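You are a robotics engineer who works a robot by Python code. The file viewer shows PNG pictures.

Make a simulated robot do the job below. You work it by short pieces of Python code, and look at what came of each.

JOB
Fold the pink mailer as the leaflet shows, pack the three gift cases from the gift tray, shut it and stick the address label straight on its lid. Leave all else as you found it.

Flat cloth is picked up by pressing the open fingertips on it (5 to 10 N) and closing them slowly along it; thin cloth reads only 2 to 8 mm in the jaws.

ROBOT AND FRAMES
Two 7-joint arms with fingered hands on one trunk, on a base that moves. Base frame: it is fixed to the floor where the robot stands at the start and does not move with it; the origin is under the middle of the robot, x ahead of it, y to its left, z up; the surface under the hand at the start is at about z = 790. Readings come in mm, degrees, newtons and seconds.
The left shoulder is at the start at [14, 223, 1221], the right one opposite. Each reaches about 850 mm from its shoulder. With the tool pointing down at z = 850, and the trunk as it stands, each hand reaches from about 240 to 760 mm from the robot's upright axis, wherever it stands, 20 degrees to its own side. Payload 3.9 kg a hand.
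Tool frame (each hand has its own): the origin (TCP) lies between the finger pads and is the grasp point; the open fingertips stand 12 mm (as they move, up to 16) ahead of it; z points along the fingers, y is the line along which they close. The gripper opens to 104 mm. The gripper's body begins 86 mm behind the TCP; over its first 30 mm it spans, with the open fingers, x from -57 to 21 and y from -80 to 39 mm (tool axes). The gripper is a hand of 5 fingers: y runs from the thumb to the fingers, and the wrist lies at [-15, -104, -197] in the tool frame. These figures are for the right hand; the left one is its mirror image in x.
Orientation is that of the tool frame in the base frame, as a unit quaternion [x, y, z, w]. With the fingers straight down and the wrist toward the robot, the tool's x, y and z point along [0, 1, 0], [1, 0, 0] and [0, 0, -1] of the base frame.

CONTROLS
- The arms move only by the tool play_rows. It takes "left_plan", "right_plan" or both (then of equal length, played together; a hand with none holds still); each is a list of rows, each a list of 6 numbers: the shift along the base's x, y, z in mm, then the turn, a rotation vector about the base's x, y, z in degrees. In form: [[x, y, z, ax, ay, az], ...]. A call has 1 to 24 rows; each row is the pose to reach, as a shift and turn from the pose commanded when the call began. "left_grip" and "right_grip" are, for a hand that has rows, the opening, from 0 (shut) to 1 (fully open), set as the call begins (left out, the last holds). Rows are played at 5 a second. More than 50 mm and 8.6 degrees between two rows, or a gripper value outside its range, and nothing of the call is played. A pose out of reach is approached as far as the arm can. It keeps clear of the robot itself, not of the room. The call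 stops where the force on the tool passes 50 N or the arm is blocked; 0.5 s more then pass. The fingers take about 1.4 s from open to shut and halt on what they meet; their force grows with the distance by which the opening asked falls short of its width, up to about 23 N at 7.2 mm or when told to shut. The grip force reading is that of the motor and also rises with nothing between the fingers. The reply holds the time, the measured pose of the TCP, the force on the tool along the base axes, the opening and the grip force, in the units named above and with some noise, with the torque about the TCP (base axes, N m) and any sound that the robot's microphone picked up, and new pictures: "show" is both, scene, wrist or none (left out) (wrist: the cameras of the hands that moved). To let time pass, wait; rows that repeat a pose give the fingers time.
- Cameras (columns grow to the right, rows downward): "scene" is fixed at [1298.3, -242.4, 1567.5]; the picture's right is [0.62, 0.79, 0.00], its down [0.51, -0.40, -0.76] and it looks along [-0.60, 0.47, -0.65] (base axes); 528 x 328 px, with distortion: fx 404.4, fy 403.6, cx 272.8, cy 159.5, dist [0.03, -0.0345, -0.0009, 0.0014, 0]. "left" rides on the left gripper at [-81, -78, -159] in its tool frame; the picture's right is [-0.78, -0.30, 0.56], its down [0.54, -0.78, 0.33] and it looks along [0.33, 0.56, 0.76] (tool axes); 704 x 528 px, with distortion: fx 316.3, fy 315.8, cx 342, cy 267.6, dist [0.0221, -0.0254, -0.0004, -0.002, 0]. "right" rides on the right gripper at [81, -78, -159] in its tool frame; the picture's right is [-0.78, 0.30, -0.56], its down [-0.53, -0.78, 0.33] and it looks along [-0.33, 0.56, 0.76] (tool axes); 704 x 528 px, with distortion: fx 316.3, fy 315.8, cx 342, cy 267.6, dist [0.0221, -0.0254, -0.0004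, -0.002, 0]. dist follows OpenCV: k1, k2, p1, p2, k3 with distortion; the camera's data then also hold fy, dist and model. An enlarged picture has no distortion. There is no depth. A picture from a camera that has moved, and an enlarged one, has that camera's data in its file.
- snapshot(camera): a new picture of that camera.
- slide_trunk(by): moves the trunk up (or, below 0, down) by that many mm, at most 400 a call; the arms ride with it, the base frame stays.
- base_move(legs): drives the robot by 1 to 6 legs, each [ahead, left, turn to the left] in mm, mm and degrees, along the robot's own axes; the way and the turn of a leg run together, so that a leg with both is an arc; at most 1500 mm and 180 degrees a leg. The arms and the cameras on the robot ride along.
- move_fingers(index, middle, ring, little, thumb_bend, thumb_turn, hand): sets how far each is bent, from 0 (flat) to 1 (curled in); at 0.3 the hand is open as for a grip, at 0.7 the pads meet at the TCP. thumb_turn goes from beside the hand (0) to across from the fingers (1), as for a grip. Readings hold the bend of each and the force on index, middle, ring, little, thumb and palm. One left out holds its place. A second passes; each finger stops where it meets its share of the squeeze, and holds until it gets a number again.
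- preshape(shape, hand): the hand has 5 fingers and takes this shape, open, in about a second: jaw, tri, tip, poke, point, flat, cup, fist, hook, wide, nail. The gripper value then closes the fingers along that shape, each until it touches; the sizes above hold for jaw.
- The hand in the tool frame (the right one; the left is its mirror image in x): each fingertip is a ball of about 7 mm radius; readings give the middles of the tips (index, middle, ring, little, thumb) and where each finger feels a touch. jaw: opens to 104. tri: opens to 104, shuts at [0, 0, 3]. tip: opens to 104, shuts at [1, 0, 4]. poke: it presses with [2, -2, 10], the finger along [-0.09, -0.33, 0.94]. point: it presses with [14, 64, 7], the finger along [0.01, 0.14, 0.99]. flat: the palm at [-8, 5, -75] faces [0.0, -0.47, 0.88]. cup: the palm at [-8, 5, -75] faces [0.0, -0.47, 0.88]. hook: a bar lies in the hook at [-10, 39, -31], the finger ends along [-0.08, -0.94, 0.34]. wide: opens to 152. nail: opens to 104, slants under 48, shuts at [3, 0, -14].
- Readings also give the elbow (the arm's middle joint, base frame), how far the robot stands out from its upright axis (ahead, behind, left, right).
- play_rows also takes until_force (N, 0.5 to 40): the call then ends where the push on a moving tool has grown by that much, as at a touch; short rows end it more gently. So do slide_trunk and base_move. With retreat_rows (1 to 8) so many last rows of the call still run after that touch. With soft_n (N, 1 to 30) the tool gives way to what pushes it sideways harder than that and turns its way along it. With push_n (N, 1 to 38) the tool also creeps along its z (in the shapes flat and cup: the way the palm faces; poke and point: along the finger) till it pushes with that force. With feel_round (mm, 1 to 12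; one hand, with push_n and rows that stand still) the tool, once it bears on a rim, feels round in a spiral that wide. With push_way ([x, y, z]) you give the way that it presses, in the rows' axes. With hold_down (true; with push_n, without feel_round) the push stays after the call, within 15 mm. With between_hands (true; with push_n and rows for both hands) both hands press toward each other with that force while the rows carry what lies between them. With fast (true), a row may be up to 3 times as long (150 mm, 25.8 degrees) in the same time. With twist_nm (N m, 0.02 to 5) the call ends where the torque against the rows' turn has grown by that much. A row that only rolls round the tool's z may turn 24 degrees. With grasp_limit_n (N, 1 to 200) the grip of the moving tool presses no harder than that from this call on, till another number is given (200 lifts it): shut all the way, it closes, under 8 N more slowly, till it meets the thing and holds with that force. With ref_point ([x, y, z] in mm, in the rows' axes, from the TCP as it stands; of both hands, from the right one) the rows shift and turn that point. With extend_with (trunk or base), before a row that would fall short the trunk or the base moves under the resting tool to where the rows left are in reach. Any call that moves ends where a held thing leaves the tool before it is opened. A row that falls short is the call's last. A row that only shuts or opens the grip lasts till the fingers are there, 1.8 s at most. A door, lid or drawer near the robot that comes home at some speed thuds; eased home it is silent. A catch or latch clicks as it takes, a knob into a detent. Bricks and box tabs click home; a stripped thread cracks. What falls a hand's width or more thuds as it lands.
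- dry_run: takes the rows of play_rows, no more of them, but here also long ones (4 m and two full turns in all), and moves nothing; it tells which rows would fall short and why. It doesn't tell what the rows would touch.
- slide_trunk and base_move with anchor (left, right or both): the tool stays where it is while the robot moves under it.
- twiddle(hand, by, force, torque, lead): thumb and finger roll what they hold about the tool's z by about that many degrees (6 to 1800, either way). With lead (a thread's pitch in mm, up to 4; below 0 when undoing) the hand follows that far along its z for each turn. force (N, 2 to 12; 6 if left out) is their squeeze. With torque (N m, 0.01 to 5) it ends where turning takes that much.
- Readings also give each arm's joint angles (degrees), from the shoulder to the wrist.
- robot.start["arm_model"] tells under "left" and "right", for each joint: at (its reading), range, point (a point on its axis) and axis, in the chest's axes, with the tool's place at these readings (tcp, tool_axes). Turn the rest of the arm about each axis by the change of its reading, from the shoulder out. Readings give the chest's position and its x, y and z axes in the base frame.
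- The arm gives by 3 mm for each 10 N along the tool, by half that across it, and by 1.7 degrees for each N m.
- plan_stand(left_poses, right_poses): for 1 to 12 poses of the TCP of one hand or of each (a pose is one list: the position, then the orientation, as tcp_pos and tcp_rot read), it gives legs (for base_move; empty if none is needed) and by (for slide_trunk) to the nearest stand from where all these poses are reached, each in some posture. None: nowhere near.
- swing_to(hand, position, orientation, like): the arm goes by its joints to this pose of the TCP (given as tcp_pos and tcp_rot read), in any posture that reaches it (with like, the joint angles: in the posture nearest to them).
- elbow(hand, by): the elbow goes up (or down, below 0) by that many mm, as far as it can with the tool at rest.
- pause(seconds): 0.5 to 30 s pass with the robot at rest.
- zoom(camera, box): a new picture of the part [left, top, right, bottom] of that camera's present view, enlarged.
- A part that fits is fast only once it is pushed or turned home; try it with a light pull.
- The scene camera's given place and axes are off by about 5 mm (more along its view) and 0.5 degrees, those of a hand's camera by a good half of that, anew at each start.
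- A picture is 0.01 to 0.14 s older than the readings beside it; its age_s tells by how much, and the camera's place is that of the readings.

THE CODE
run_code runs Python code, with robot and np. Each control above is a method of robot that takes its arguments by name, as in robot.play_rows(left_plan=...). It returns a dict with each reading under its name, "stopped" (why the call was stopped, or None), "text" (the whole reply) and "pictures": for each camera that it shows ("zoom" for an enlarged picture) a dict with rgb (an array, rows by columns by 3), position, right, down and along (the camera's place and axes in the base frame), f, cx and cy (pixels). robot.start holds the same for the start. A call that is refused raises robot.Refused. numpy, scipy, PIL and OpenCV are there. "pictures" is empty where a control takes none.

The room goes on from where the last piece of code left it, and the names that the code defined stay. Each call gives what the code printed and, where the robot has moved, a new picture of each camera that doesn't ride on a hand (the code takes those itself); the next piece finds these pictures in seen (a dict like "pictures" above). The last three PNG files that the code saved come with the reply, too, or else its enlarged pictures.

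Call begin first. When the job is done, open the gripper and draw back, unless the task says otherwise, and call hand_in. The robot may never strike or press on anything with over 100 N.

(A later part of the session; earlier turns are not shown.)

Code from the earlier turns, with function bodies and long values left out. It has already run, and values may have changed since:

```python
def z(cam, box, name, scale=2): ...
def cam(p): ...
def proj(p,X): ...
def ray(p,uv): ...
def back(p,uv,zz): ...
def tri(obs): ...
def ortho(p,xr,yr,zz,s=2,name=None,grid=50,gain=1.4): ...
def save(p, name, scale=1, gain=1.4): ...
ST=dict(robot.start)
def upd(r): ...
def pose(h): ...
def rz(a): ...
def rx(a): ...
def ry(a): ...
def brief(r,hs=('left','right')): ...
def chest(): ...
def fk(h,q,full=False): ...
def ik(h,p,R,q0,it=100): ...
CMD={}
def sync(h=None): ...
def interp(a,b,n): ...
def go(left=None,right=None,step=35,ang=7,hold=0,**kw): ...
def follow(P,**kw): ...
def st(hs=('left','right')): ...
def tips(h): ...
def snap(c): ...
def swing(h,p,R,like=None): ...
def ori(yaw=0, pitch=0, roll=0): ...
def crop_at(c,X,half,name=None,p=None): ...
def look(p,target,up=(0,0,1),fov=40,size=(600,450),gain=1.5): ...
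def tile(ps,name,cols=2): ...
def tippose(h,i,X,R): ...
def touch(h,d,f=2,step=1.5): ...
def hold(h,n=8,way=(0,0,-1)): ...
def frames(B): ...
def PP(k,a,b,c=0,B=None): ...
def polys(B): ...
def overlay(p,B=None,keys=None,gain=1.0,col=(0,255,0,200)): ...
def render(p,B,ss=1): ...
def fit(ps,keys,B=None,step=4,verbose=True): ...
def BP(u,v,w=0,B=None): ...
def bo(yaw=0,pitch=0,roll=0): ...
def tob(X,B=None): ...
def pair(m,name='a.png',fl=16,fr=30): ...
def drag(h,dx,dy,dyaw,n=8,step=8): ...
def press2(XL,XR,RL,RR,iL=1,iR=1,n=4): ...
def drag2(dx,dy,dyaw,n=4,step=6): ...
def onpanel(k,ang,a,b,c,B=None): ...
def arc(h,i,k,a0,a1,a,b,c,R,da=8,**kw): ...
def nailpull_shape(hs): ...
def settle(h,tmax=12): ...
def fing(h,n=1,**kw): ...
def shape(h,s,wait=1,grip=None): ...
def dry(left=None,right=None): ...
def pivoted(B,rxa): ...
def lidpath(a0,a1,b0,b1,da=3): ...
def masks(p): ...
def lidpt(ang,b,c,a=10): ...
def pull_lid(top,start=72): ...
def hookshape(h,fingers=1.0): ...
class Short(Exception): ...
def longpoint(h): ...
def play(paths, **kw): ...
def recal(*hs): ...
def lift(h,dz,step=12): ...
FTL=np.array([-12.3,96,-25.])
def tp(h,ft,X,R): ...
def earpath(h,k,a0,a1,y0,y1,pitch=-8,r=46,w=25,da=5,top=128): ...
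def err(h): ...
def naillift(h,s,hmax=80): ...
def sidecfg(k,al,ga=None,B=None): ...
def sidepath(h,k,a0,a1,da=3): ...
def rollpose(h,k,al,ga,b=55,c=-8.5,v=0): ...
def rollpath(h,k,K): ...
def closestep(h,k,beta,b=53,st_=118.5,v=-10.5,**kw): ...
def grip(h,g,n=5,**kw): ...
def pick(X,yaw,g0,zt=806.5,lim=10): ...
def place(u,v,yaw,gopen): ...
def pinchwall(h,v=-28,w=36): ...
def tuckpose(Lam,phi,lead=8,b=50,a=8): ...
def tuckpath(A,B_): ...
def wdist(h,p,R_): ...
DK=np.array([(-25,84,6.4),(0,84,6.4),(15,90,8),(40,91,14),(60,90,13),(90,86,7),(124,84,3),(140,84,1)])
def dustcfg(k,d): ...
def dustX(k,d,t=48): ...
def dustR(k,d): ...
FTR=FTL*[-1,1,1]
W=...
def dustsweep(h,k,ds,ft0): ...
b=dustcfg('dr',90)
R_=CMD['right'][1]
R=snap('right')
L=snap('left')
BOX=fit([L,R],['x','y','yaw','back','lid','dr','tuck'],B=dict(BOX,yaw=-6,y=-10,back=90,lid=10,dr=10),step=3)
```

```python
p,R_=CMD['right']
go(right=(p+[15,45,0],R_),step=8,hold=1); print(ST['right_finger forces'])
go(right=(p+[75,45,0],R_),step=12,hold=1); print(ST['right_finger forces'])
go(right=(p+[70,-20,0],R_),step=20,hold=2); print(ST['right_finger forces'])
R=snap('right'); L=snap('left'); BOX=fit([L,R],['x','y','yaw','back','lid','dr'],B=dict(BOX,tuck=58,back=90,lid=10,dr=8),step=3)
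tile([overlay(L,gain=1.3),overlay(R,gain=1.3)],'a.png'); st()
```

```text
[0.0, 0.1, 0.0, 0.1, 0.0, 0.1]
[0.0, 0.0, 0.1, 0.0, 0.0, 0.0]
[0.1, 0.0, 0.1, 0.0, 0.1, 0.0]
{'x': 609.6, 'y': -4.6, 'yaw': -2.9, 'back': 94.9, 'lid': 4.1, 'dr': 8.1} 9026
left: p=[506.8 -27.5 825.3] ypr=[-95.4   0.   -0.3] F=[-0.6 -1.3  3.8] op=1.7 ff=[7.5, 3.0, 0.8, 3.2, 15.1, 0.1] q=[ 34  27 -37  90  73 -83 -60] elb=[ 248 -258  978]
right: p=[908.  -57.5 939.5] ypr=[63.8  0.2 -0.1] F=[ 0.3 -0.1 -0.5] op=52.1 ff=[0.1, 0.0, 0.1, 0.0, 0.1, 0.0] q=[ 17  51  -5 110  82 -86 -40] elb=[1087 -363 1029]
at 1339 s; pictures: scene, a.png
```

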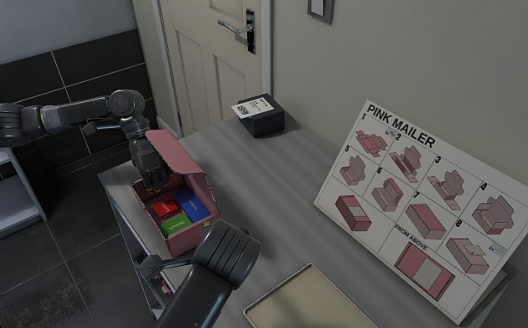

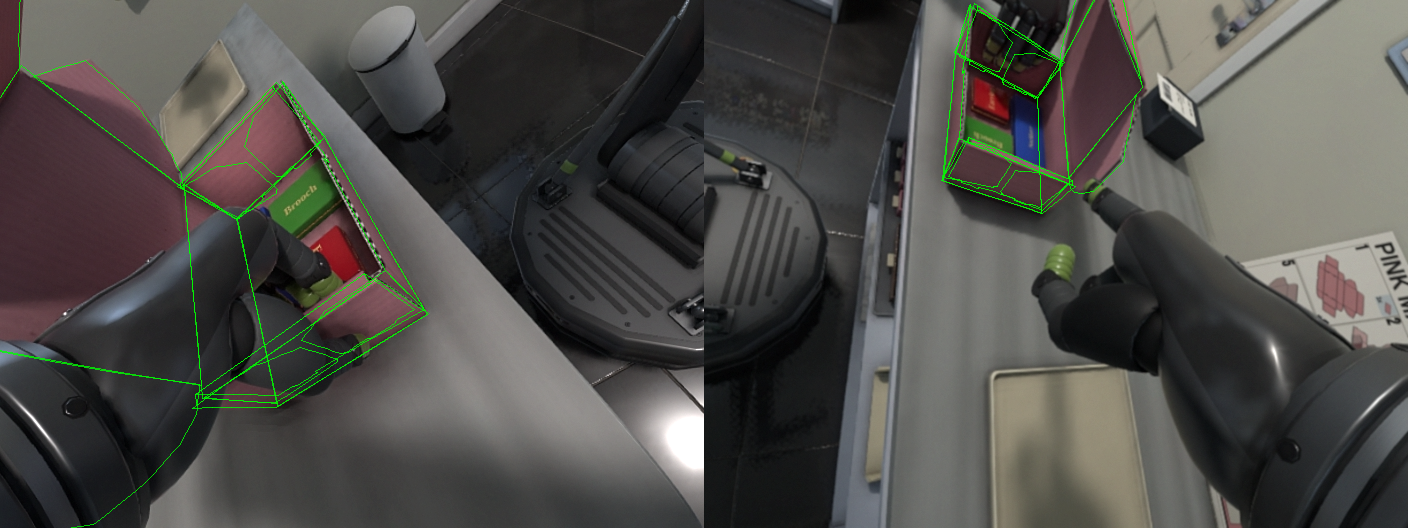

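```python
BOX.update(back=91,lid=8)
p,R_=CMD['left']; play({'left':[(p+[0,0,3],R_)]*3}); grip('left',0.33,6,grasp_limit_n=200)
go(left=(p+[0,0,85],R_),step=15)
go(left=(BP(-170,-45,130),bo(-70,0)),hold=1); grip('left',0.6); settle('left'); recal('left')
R=snap('right'); L=snap('left'); BOX=fit([L,R],['x','y','yaw','back','lid','dr'],step=2)
RL=bo(-90,0)
go(left=(BP(-70,-25,112),RL),step=20); go(left=(BP(-5,-18,105),RL),step=15)
go(left=(BP(-5,-9,42),RL),step=14,hold=1)
r=touch('left',[0,0,-24],3,1.2); r=hold('left',20); st('left'); print(tob(tips('left')))
R=snap('right'); L=snap('left'); BOX=fit([L,R],['x','y','yaw','back','lid'],step=2)
tile([overlay(L,gain=1.3),overlay(R,gain=1.3)],'a.png')
```

```text
{'x': 609.6, 'y': 4.8, 'yaw': -2.1, 'back': 94.7, 'lid': -0.9, 'dr': 13.7} 7354
left: p=[604.5  -2.4 818.3] ypr=[-92.1   0.7   0.6] F=[-2.1 -0.9 19.2] op=61.5 ff=[12.1, 4.0, 0.0, 0.0, 3.0, 0.0] q=[ 39  15 -44  81  66 -76 -54] elb=[ 315 -223  978]
[[ 31.7 -13.5  22.8]
 [ 31.9   3.1  23.1]
 [ 34.2  20.7  27.8]
 [ 36.6  35.9  39.7]
 [-45.1  -7.5  23. ]]
{'x': 606.9, 'y': 27.8, 'yaw': -12.9, 'back': 91.4, 'lid': 3.9} 7200
at 1362 s; pictures: scene, a.png
```

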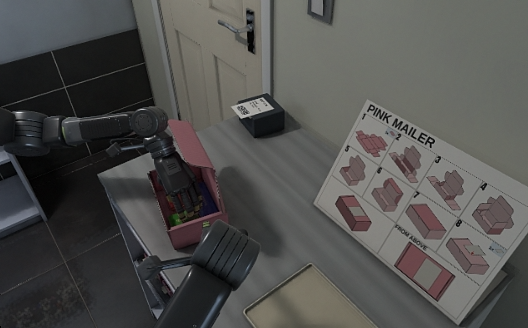

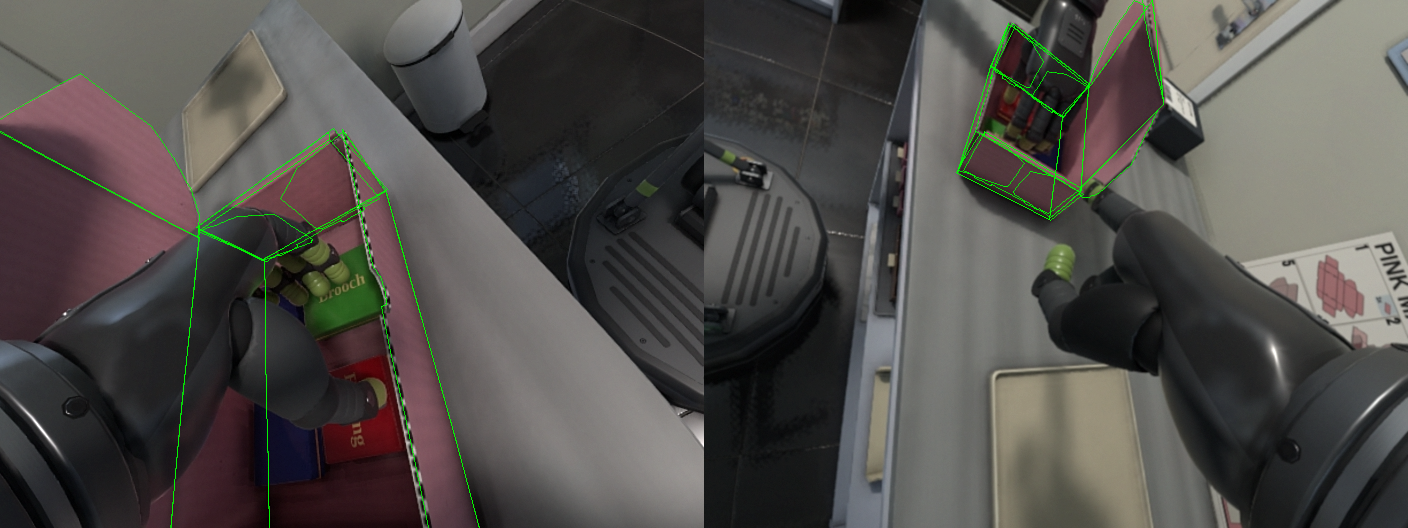

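```python
st()
print(BOX)
ps=snap('scene'); pl=snap('left'); pr=snap('right')
save(ps,'s.png',2); save(pl,'l.png',1); save(pr,'r.png',1)
```

```text
left: p=[604.5  -2.4 818.3] ypr=[-92.1   0.7   0.6] F=[-2.1 -0.9 19.2] op=61.5 ff=[12.1, 4.0, 0.0, 0.0, 3.0, 0.0] q=[ 39  15 -44  81  66 -76 -54] elb=[ 315 -223  978]
right: p=[908.7 -59.  940.2] ypr=[63.8  0.2 -0.1] F=[-0.4  0.6  0.5] op=52.1 ff=[0.1, 0.1, 0.1, 0.0, 0.1, 0.1] q=[ 17  51  -5 110  82 -86 -40] elb=[1087 -363 1029]
{'x': 606.9, 'y': 27.8, 'z': 791.5, 'yaw': -12.9, 'front': 85, 'back': 91.4, 'lid': 3.9, 'tuck': 58, 'dl': 0, 'dr': 13.7, 'efl': 91, 'efr': 96, 'ebl': 93, 'ebr': 98, 'sl': 90, 'sr': 90, 'pl': 90, 'pr': 90, 'il': 90, 'ir': 90}
at 1362 s; pictures: s.png, l.png, r.png
```

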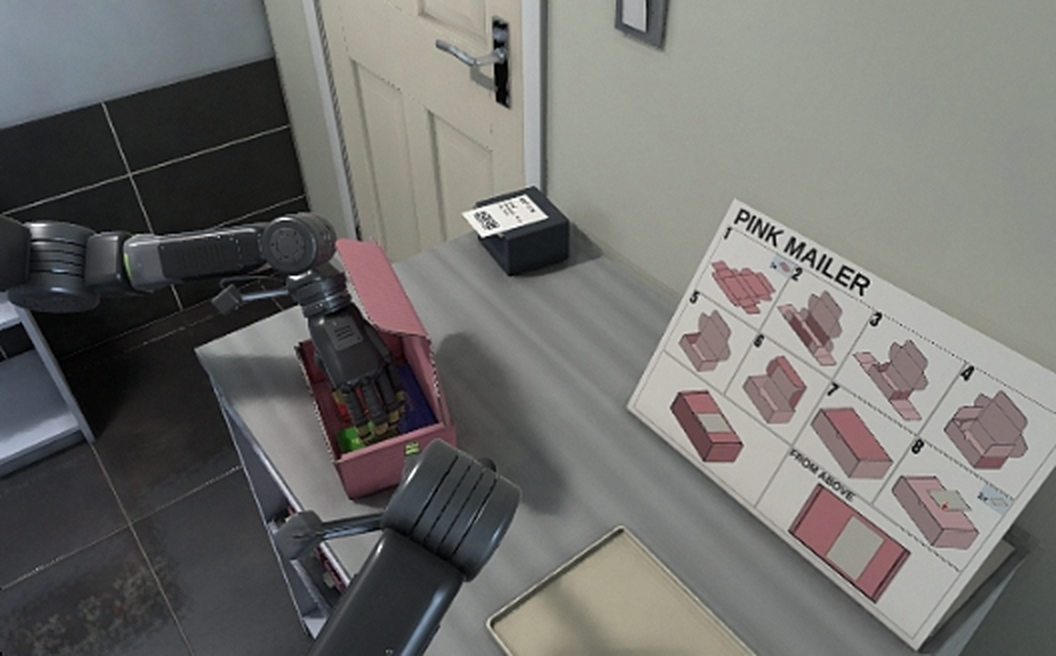

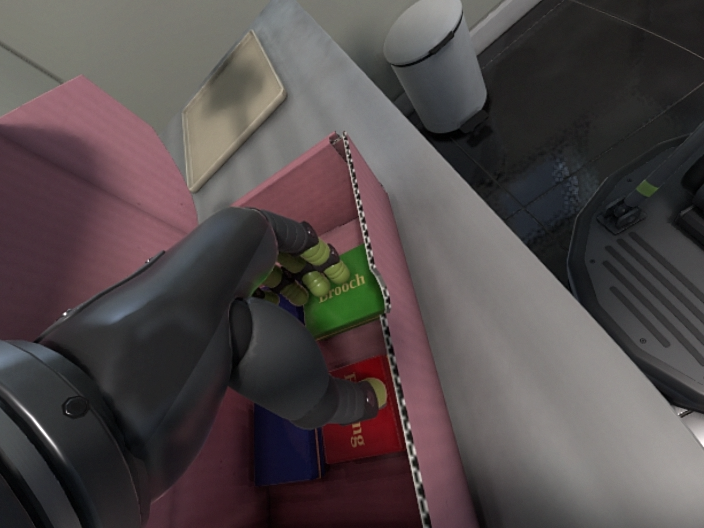

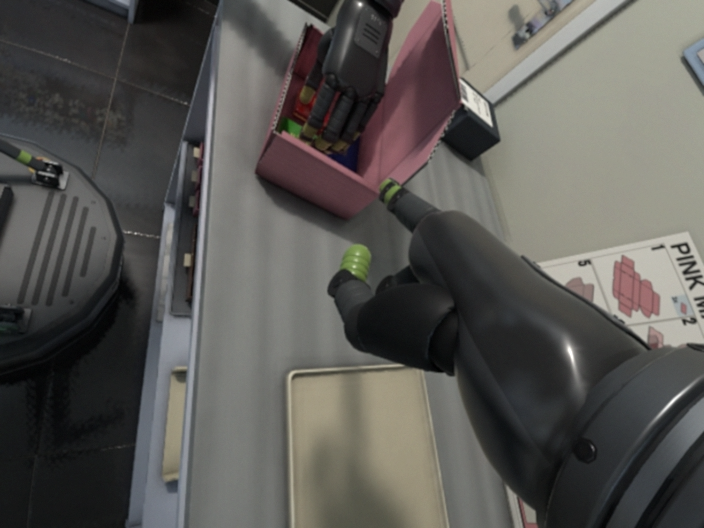

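```python
print(DK); print(FTR, FTL, ST['right_fingertips'])
B=fit([ps,pr],['x','y','yaw','back','lid','dr','tuck'],B=dict(BOX))
print(B)
```

```text
[[-25.   84.    6.4]
 [  0.   84.    6.4]
 [ 15.   90.    8. ]
 [ 40.   91.   14. ]
 [ 60.   90.   13. ]
 [ 90.   86.    7. ]
 [124.   84.    3. ]
 [140.   84.    1. ]]
[ 12.3  96.  -25. ] [-12.3  96.  -25. ] [[11.6, 98.6, -25.2], [-9.5, -6.2, -57.9], [-25.6, -10.1, -62.7], [-37.2, -10.4, -66.8], [17.3, 31.2, -27.6]]
{'x': 607.6, 'y': 28.4, 'yaw': -12.9, 'back': 91.4, 'lid': 3.8, 'dr': 17.0, 'tuck': 55.0} 6393
{'x': 607.6, 'y': 28.4, 'z': 791.5, 'yaw': -12.9, 'front': 85, 'back': 91.4, 'lid': 3.8, 'tuck': 55.0, 'dl': 0, 'dr': 17.0, 'efl': 91, 'efr': 96, 'ebl': 93, 'ebr': 98, 'sl': 90, 'sr': 90, 'pl': 90, 'pr': 90, 'il': 90, 'ir': 90}
at 1362 s; pictures: none, as the robot has not moved
```

```python
BOX.update(x=607.3,y=28.2,dr=15)
DK=np.array([[-25,91,4],[0,91,4],[15,91,5],[40,91,10],[60,90.5,10],[90,88,5],[124,86,2],[140,86,1]],float)
ft=np.array(ST['right_fingertips'][0])
print(tob(tips('right')))
T1=tp('right',ft,dustX('dr',-15,t=85),dustR('dr',0))
T2=tp('right',ft,dustX('dr',-10,t=50),dustR('dr',0))
print(tob(dustX('dr',-15,t=85)),tob(dustX('dr',-10,t=50)),T1[0],T2[0],wdist('right',*T1),wdist('right',*T2))
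for d in [15,40,60,90,124]:
    T=tp('right',ft,dustX('dr',d,50),dustR('dr',d)); print(d,tob(dustX('dr',d,50)),T[0],wdist('right',*T))
go(right=T1,hold=1); recal('right')
go(right=T2,step=10,hold=1)
print(tob(tips('right')),ST['right_finger forces'])
ps=snap('scene'); pr=snap('right'); pl=snap('left')
tile([overlay(pr,gain=1.4),overlay(pl,gain=1.4)],'a.png'); q=crop_at('scene',BP(60,30,100),110,'b.png')
```

```text
[[214.7  -6.3 174.2]
 [321.6 -10.1 206.6]
 [329.2   4.7 211.4]
 [332.2  15.9 215.5]
 [279.  -27.4 176.4]]
[177.4  90.4 138.4] [145.3  77.2 137.2] [892.2  70.8 884.7] [857.9  65.2 883.6] 560.708823618202 544.6382525060471
15 [148.   54.4 135.1] [854.9  36.1 881.5] 509.30103590562993
40 [141.3  28.2 129.9] [840.5   1.9 876.2] 461.411874503013
60 [129.9  16.1 127.8] [824.3 -15.2 874.1] 430.50743140411737
90 [106.   16.3 133.2] [796.3 -21.2 879.6] 398.3721740113164
124 [ 76.6  28.3 137.4] [763.  -14.9 883.8] 378.040453641167
[[145.2  79.1 138. ]
 [253.8 103.6 148. ]
 [258.1 119.9 151.9]
 [258.9 131.5 155.8]
 [211.8  75.5 126.2]] [0.1, 0.0, 0.0, 0.0, 0.0, 0.0]
at 1368 s; pictures: scene, a.png, b.png
```

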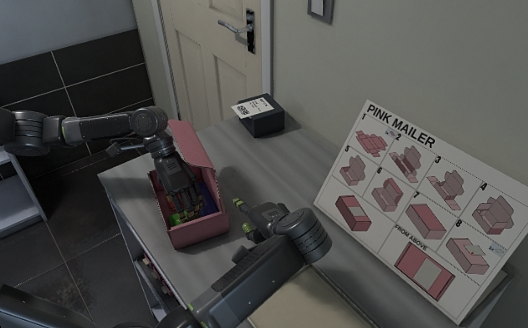

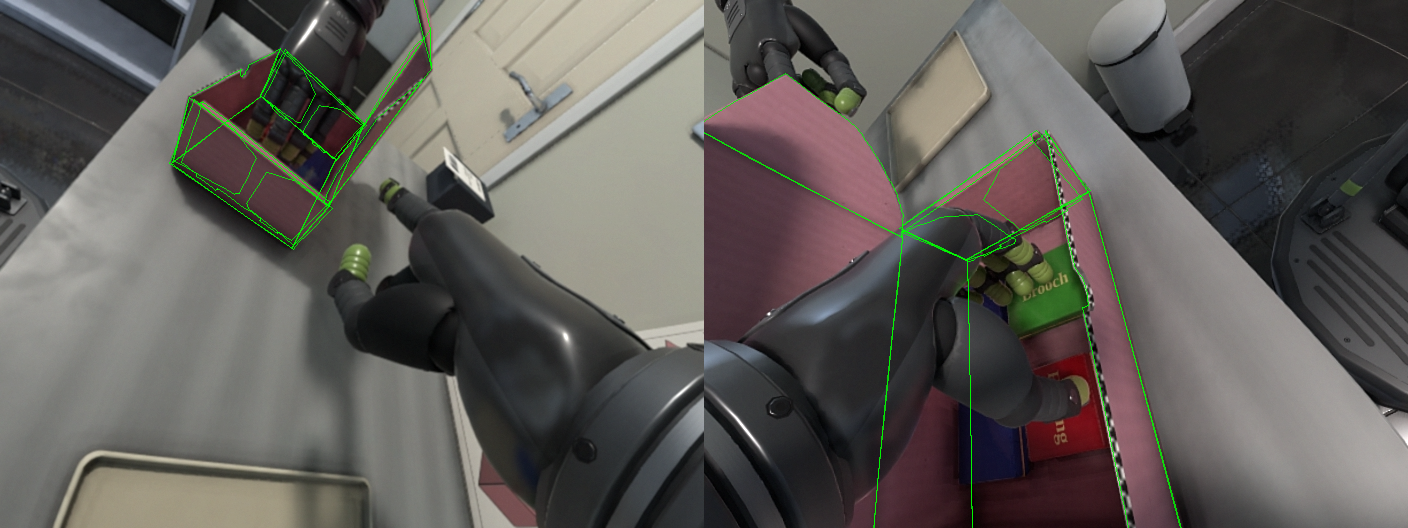

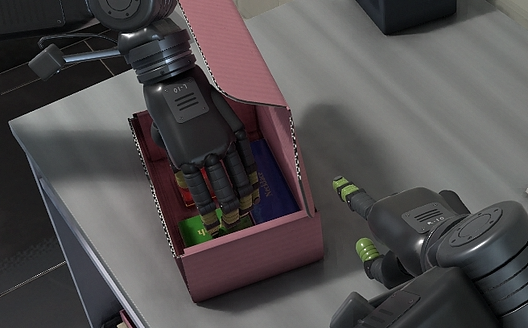

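```python
def dustX(k,d,t=50): return PP(k,67,t,-8.5,dustcfg(k,d))
def view(keys=None,B=None,X=None,half=110):
    ps=snap('scene'); pr=snap('right'); pl=snap('left')
    if keys: B=fit([ps,pr,pl],keys,B=B or BOX)
    tile([overlay(pr,B,gain=1.4),overlay(pl,B,gain=1.4)],'a.png'); crop_at('scene',BP(0,30,100) if X is None else X,half,'b.png')
    return B
ft=dustsweep('right','dr',[5,15,25,35,45,55],ft)
B=view(['x','y','yaw','back','lid','dr'],dustcfg('dr',50))
print(ST['left_contact_force'],ST['left_finger forces'])
```

```text
5 [148.4  65.2 136. ] [148.1  64.  136.1] 0.0 [0.5, 0.4, 0.3]
15 [146.7  55.4 135.3] [148.   54.4 135.1] 0.0 [-0.1, 0.0, -0.2]
25 [146.8  46.  133.4] [146.4  43.5 133.5] 0.8 [1.1, 0.3, -0.1]
35 [140.8  33.1 133.6] [143.3  33.1 131.2] 2.1 [2.5, 2.8, 0.0]
45 [141.   26.9 127.4] [138.9  24.8 129.3] 2.0 [1.1, 1.5, 0.7]
55 [134.5  19.7 129.3] [133.1  18.7 128.2] 2.2 [1.3, 0.2, 1.3]
{'x': 605.4, 'y': 27.0, 'yaw': -13.0, 'back': 89.5, 'lid': 8.7, 'dr': 54.6} 12061
[-2.2, -0.9, 20.0] [0.1, 13.5, 0.0, 0.1, 6.2, 0.0]
at 1376 s; pictures: scene, a.png, b.png
```

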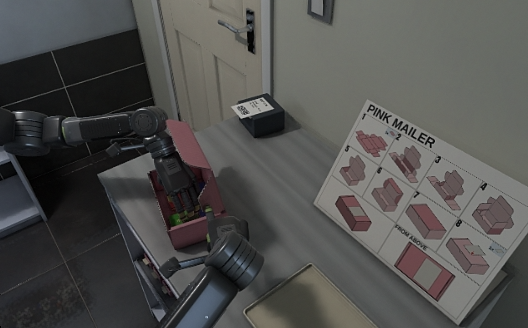

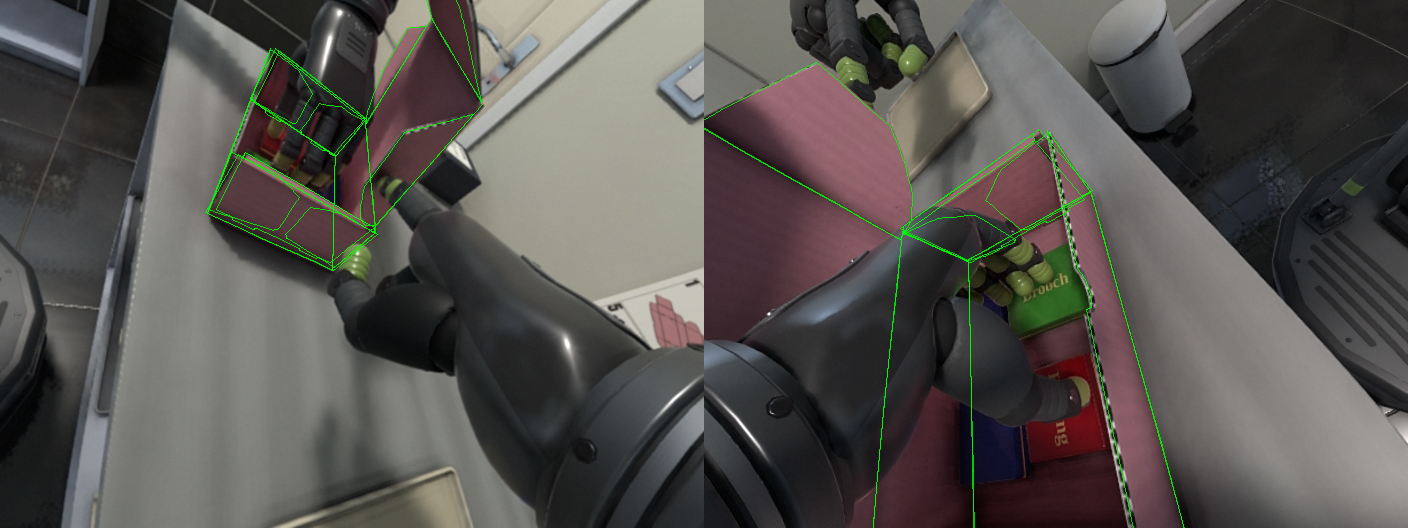

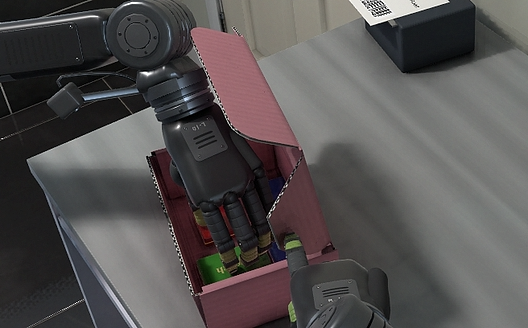

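```python
BOX.update(x=606,y=27.4)
DK=np.array([[-25,91,4],[0,91,4],[15,91,5],[40,90,9],[60,89.5,9],[90,87,5],[124,85,1],[140,85,0]],float)
ft=dustsweep('right','dr',[65,75,85,93,101],ft)
B=view(['x','y','yaw','back','lid','dr'],dustcfg('dr',100))
print(ST['left_contact_force'],ST['left_finger forces'])
```

```text
65 [129.5  17.1 126.7] [126.3  18.4 130. ] 2.2 [2.1, 0.7, 0.2]
75 [119.5  20.3 129.7] [118.7  17.4 131.5] 2.2 [2.7, 1.9, 0.6]
85 [106.7  17.3 141.4] [110.3  17.8 133.2] 2.2 [2.4, -0.1, -0.8]
93 [102.5  19.6 139.9] [103.4  19.  134.6] 1.6 [2.2, -0.2, 0.8]
101 [ 95.1  21.9 140.7] [ 96.3  20.9 135.8] 1.9 [2.4, -0.5, 0.2]
{'x': 604.3, 'y': 27.1, 'yaw': -12.7, 'back': 88.5, 'lid': 3.6, 'dr': 103.1} 13561
[-1.9, -1.0, 19.3] [0.0, 13.4, 0.1, 0.0, 5.6, 0.0]
at 1383 s; pictures: scene, a.png, b.png
```

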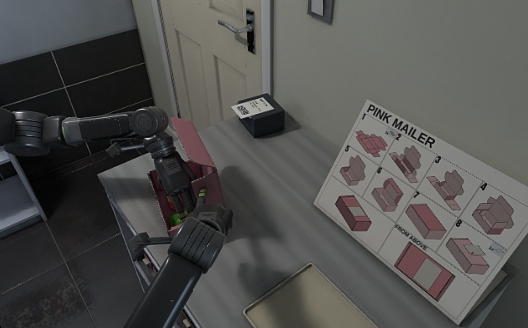

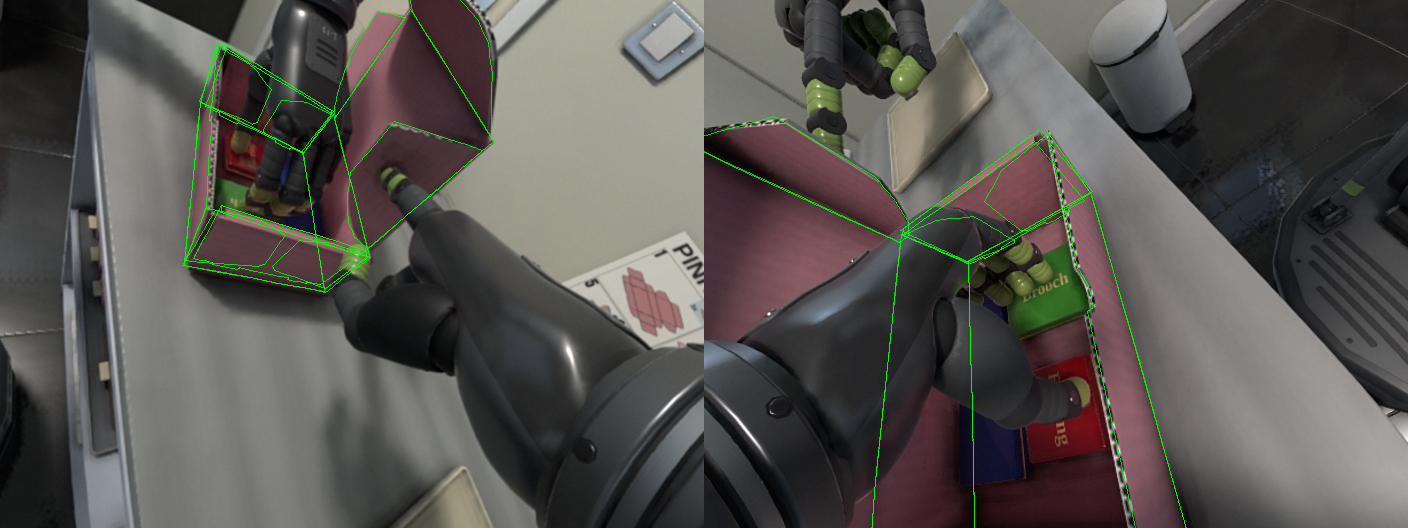

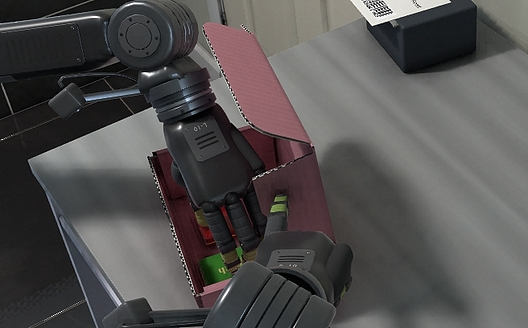

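```python
BOX.update(x=605,y=27.2,yaw=-12.8)
DK=np.array([[-25,91,4],[0,91,4],[15,91,5],[40,90,9],[60,89.5,9],[90,88,5],[124,86,1],[140,85,0]],float)
ft=dustsweep('right','dr',[108,115,121],ft)
B=view(['x','y','yaw','back','lid','dr'],dustcfg('dr',121))
print(ST['left_contact_force'],ST['left_finger forces'])
```

```text
108 [ 97.1  18.4 125.4] [ 90.1  21.  136.1] 1.4 [1.3, -0.3, -0.8]
115 [ 83.   25.5 138.2] [ 84.1  24.2 137.1] 1.9 [1.7, -1.3, -1.5]
121 [ 79.3  30.6 137. ] [ 79.   27.6 137.8] 1.4 [1.3, -0.8, 0.1]
{'x': 606.9, 'y': 27.8, 'yaw': -13.0, 'back': 84.6, 'lid': -1.1, 'dr': 123.3} 12057
[-0.7, -0.2, 20.5] [4.2, 10.4, 0.0, 0.0, 6.0, 0.1]
at 1387 s; pictures: scene, a.png, b.png
```

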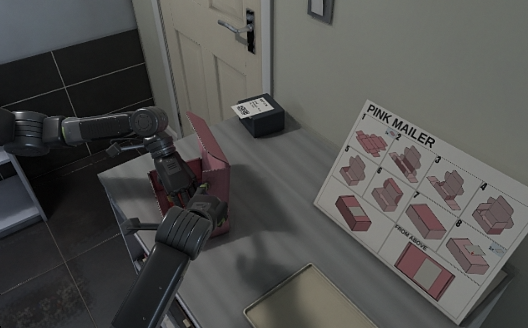

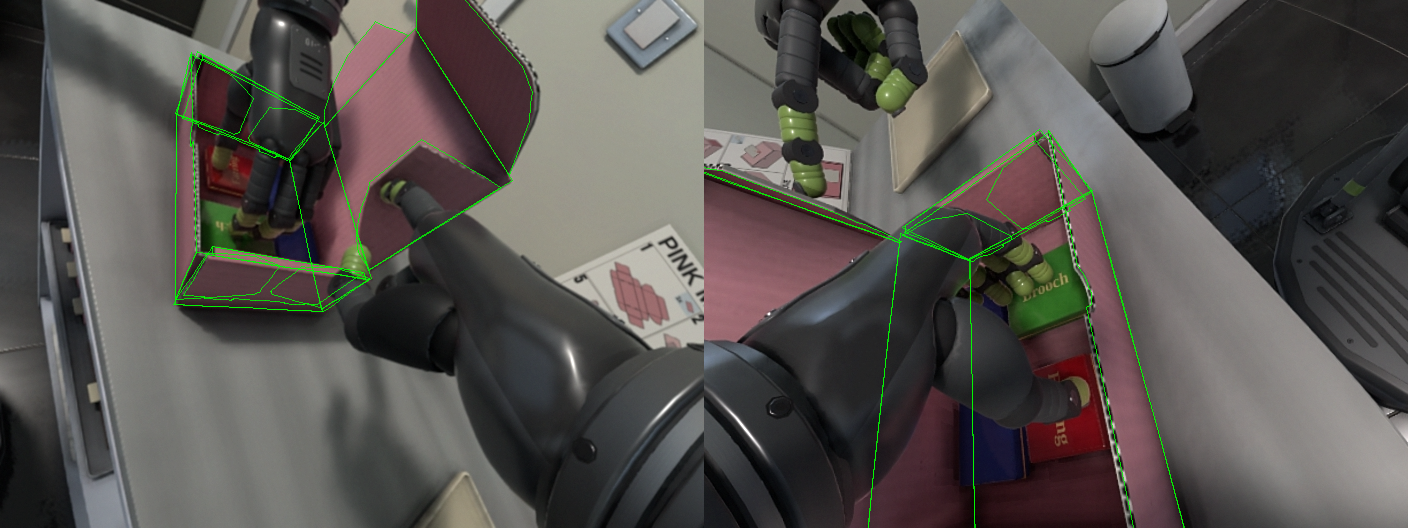

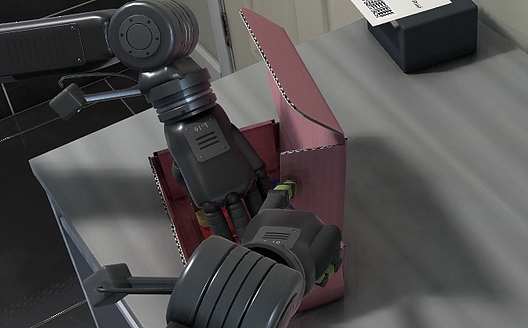

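```python
BOX.update(x=606.5,y=27.7,yaw=-12.9)
ft=dustsweep('right','dr',[123],ft)
R_=CMD['right'][1]
go(right=tp('right',ft,BP(100,24,137),R_),step=4,hold=1)
go(right=tp('right',ft,BP(135,22,137),R_),step=6,hold=2)
B=view(['x','y','yaw','back','lid','dr','tuck'],dict(dustcfg('dr',87),back=88,lid=2))
```

```text
123 [ 78.3  30.1 136.6] [ 77.4  28.8 138. ] 1.2 [0.0, -0.9, -0.8]
{'x': 607.2, 'y': 27.1, 'yaw': -13.0, 'back': 86.0, 'lid': 2.1, 'dr': 93.1, 'tuck': 56.0} 14649
at 1392 s; pictures: scene, a.png, b.png
```

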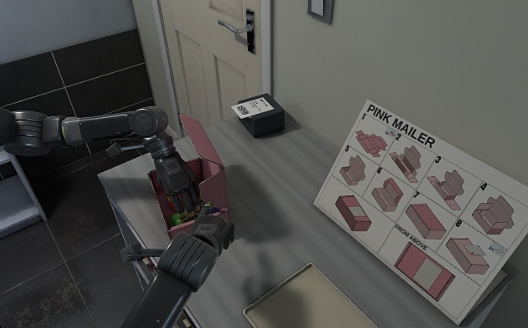

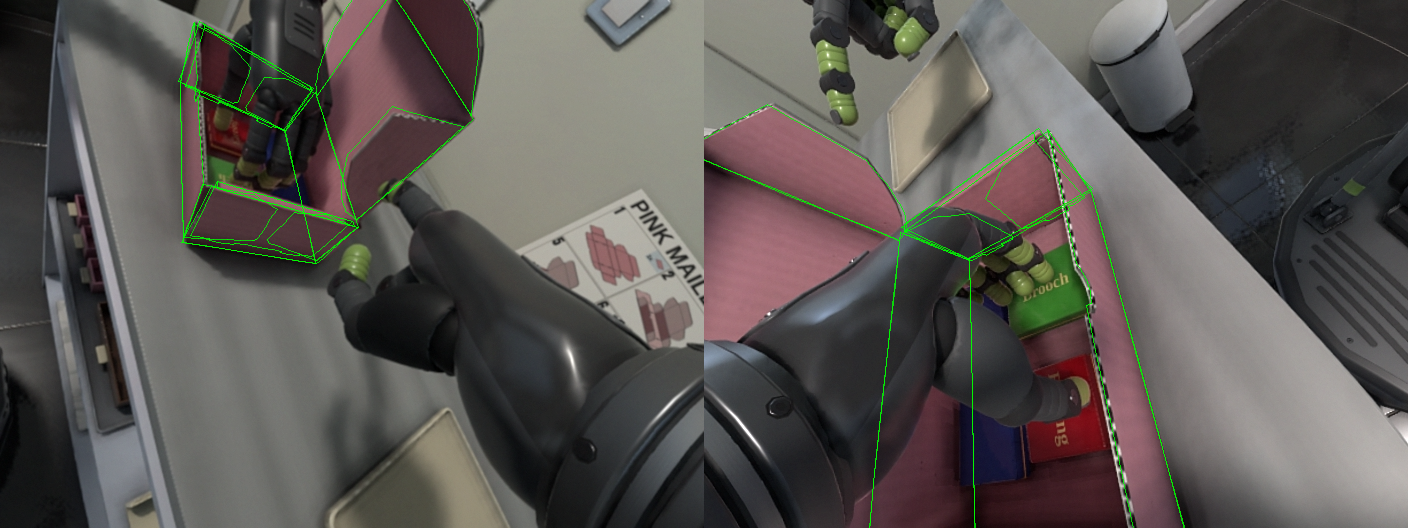

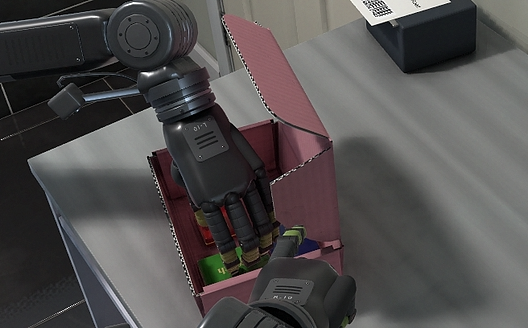

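```python
BOX.update(x=607,y=27.3,yaw=-13,back=86,lid=2,dr=91,tuck=56)
go(right=(CMD['right'][0]+[70,-10,30],None),hold=1); recal('right')
print(tob(pose('left')[0]))
lift('left',30,step=6); print(tob(tips('left')),ST['left_finger forces'])
go(left=(BP(0,-38,92),bo(-82)),step=8,hold=1)
print(tob(tips('left')),ST['left_finger forces'],ST['left_contact_force'])
B=view(['x','y','yaw','back','lid','dr','tuck'])
```

```text
[  4.9 -29.3  27.6]
[[ 44.1 -29.3  53.5]
 [ 40.4 -12.1  52.9]
 [ 38.    5.1  57.3]
 [ 37.7  20.6  69. ]
 [-33.7 -37.2  53.7]] [0.0, 0.0, 0.1, 0.0, 0.1, 0.1]
[[ 40.4 -40.8  87.8]
 [ 37.5 -23.4  87.2]
 [ 35.9  -6.2  91.7]
 [ 36.4   9.3 103.4]
 [-37.7 -44.9  88.4]] [0.0, 0.0, 0.1, 0.1, 0.1, 0.0] [0.3, -1.0, -0.6]
{'x': 607.1, 'y': 28.6, 'yaw': -13.1, 'back': 85.7, 'lid': 2.7, 'dr': 90.6, 'tuck': 54.7} 13796
at 1402 s; pictures: scene, a.png, b.png
```

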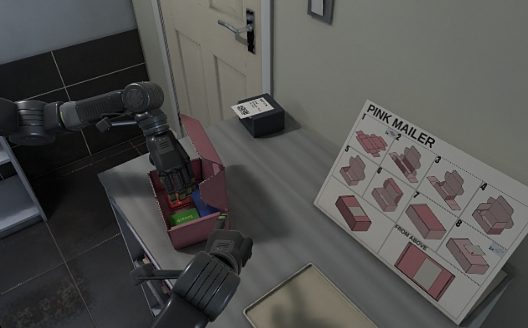

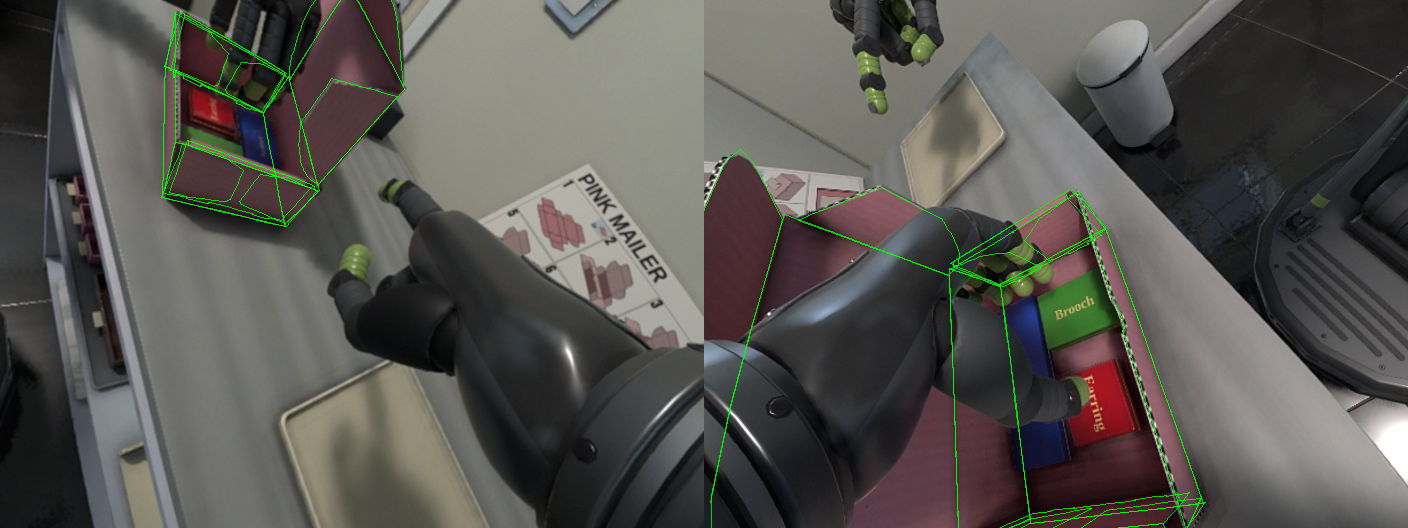

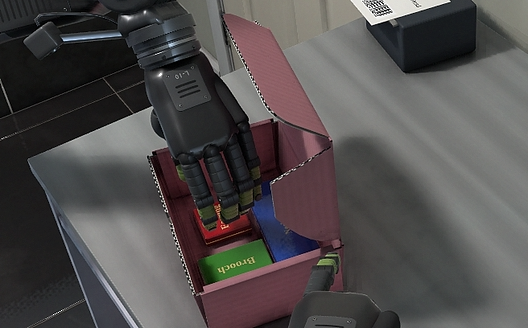

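```python
BOX.update(x=607.1,y=28,yaw=-13)
grip('left',0.45,3)
R_=bo(-91)
go(left=(BP(-60,-36,95),bo(-86)),step=15)
go(left=(BP(-105,-30,95),R_),step=15,hold=1); recal('left')
print(tob(tips('left')))
go(left=(BP(-105,-30,42),R_),step=12,hold=2); print(tob(tips('left'))[[0,1,4]].ravel(),ST['left_finger forces'])
grip('left',0,8,grasp_limit_n=10); print(ST['left_opening'],ST['left_finger forces'],ST['left_contact_force'])
def movebox(h,x,y,yaw,n=10,dz=0):
    p,R=CMD[h]; o=np.array([BOX['x'],BOX['y'],BOX['z']]); P=[]
    for j in range(1,n+1):
        f=j/n; Q=rz((yaw-BOX['yaw'])*f); o2=o+f*np.array([x-BOX['x'],y-BOX['y'],0])+[0,0,dz]
        P.append((o2+Q.apply(p-o),Q*R))
    r=play({h:P+[P[-1]]*2}); BOX.update(x=x,y=y,yaw=yaw); return r
movebox('left',606,18,3,12)
B=view(['x','y','yaw','back','lid','dr','tuck'])
```

```text
[[ -76.2  -35.8   91.3]
 [ -76.5  -18.2   91.7]
 [ -74.8   -2.5   96. ]
 [ -73.1   12.7  107.5]
 [-137.5  -28.1   93. ]]
[ -73.6  -36.    36.8  -73.9  -18.4   37.2 -134.9  -28.2   38.5] [0.0, 0.1, 0.0, 0.0, 0.0, 0.0]
1.8 [6.2, 1.5, 2.7, 0.1, 10.2, 0.0] [0.0, -0.9, 0.1]
{'x': 603.1, 'y': 22.3, 'yaw': 5.5, 'back': 85.0, 'lid': 4.1, 'dr': 92.0, 'tuck': 54.3} 13307
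at 1417 s; pictures: scene, a.png, b.png
```

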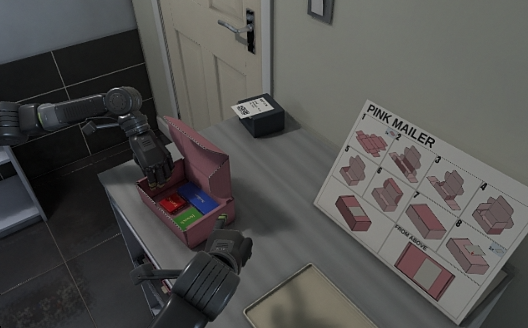

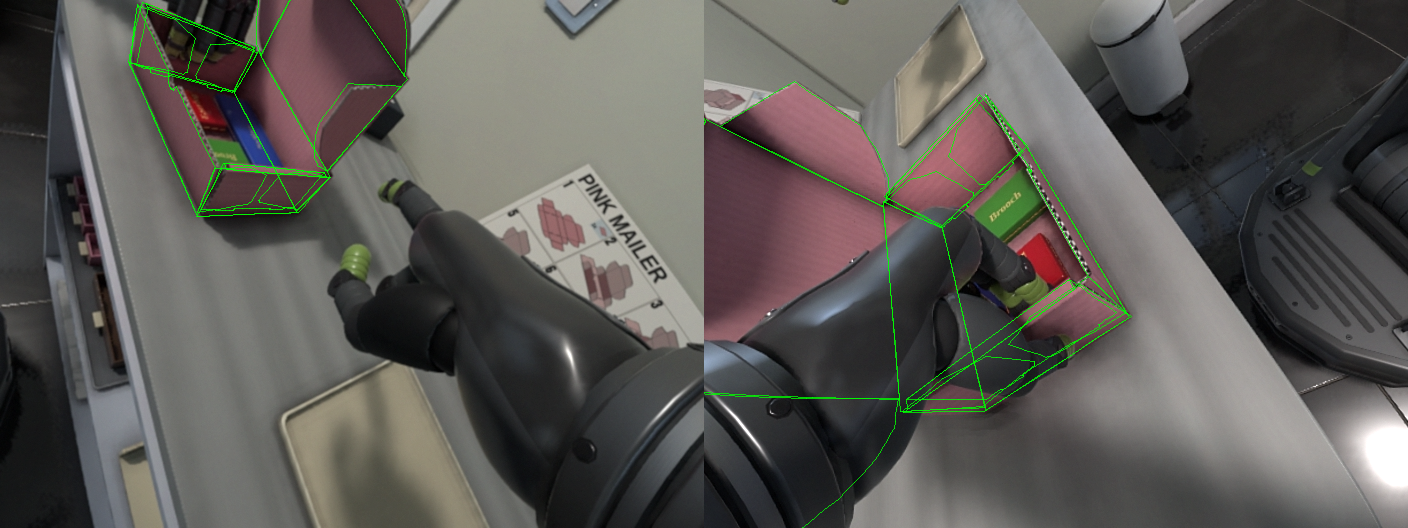

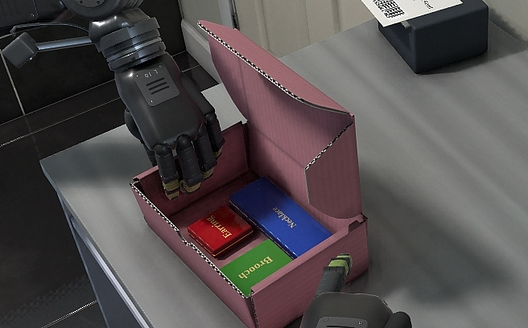

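```python
BOX.update(x=603.3,y=22,yaw=5.3,back=85.5,lid=3,dr=91,tuck=55)
grip('left',0.3,6); settle('left')
p,R=CMD['left']; go(left=(p+[0,0,55],R),step=12)
go(left=(BP(-230,-40,140),bo(-85,8)),hold=1); recal('left')
longpoint('left')
shape('right','jaw',grip=0.6)
T0=(BP(60,-130,100),bo(78)); T1=(BP(-2,-60,95),bo(80)); 
print(wdist('right',*T0),wdist('right',*T1),wdist('right',BP(-4,-30,27),bo(79)))
print(dry(right=[T0,T1,(BP(-4,-30,27),bo(79))]))
st()
```

```text
[[-12.0, 95.7, -23.8], [9.8, -6.3, -57.1], [25.0, -9.6, -62.8], [37.1, -9.7, -67.2], [-18.1, 31.1, -27.4]]
367.159139493714 445.5917344517703 496.30125904591824
every row is in reach
right fingertips at the last pose, as now bent (base frame): [[563.0, -12.0, 815.0], [565.0, 5.0, 815.0], [565.0, 21.0, 819.0], [565.0, 36.0, 831.0], [640.0, -13.0, 815.0]]
None
left: p=[381.5 -38.  927.8] ypr=[-80.    8.   -0.2] F=[-0.4  0.4  0.3] op=50.3 ff=[0.0, 0.0, 0.1, 0.0, 0.0, 0.0] q=[ 26  47 -18 103  90 -82 -53] elb=[ 152 -319 1024]
right: p=[889.6 -38.6 917.3] ypr=[47.3 11.9  0. ] F=[ 0.3  0.2 -0.5] op=61.9 ff=[0.1, 0.1, 0.0, 0.1, 0.0, 0.1] q=[  4  45   3 114  74 -69 -32] elb=[1068 -406  992]
at 1439 s; pictures: scene
```

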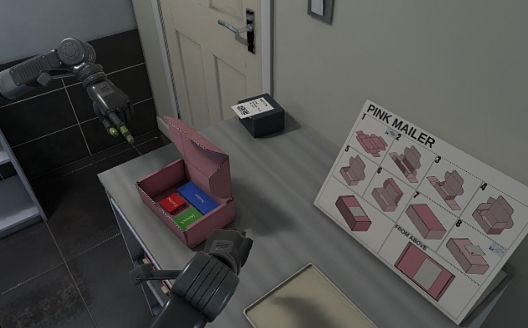

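```python
B=view(['x','y','yaw','back','lid','dr','tuck','dl'])
BOX.update({k:B[k] for k in ['x','y','yaw','back','lid','dr','tuck','dl']})
go(right=(BP(200,-130,115),bo(60,5)))
go(right=(BP(40,-130,100),bo(78)),hold=1); recal('right')
go(right=(BP(-6,-70,95),bo(79)),step=15,hold=1)
B=view(['x','y','yaw','back','lid','dr','tuck','dl'])
```

```text
{'x': 604.7, 'y': 22.4, 'yaw': 5.7, 'back': 86.0, 'lid': 3.7, 'dr': 94.0, 'tuck': 53.1, 'dl': 1.2} 11519
{'x': 604.6, 'y': 23.3, 'yaw': 5.5, 'back': 85.3, 'lid': 3.8, 'dr': 93.4, 'tuck': 54.5, 'dl': 2.0} 11950
at 1446 s; pictures: scene, a.png, b.png
```

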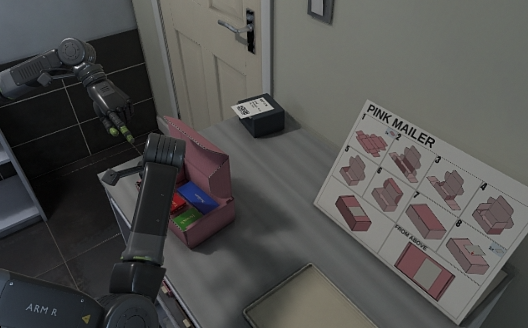

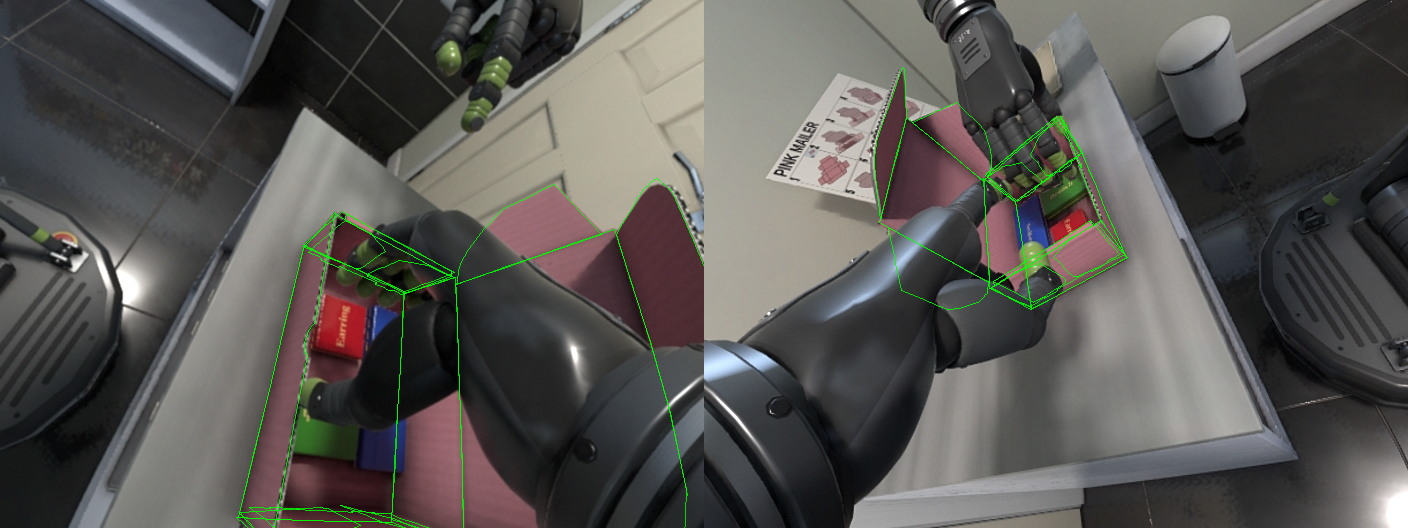

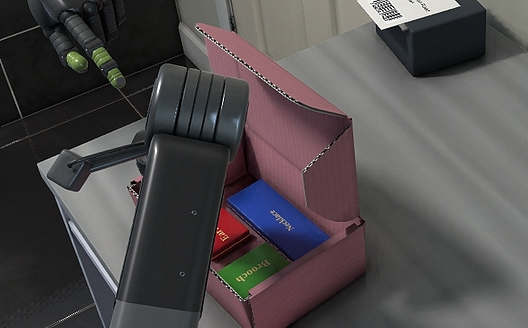

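```python
BOX.update(x=604.5,y=22.8,yaw=5.6,back=85.5,lid=3.7,dr=93,tuck=54,dl=1.5)
go(right=(BP(-5,-40,92),bo(79)),step=10,hold=1)
go(right=(BP(-5,-36,60),bo(79)),step=10,hold=1)
go(right=(BP(-5,-31,36),bo(79)),step=8,hold=1)
print(tob(tips('right')),ST['right_finger forces'],ST['right_contact_force'])
B=view(['x','y','yaw','back','lid','dr','tuck','dl'])
```

```text
[[-42.7 -28.4  30. ]
 [-39.9 -11.9  30.6]
 [-37.6   4.2  34.6]
 [-37.5  18.8  45.3]
 [ 34.4 -37.5  30.9]] [0.0, 0.1, 0.0, 0.1, 0.0, 0.0] [0.1, 0.5, 0.1]
{'x': 602.8, 'y': 23.2, 'yaw': 5.5, 'back': 84.9, 'lid': 6.0, 'dr': 96.3, 'tuck': 51.2, 'dl': -1.4} 12900
at 1451 s; pictures: scene, a.png, b.png
```

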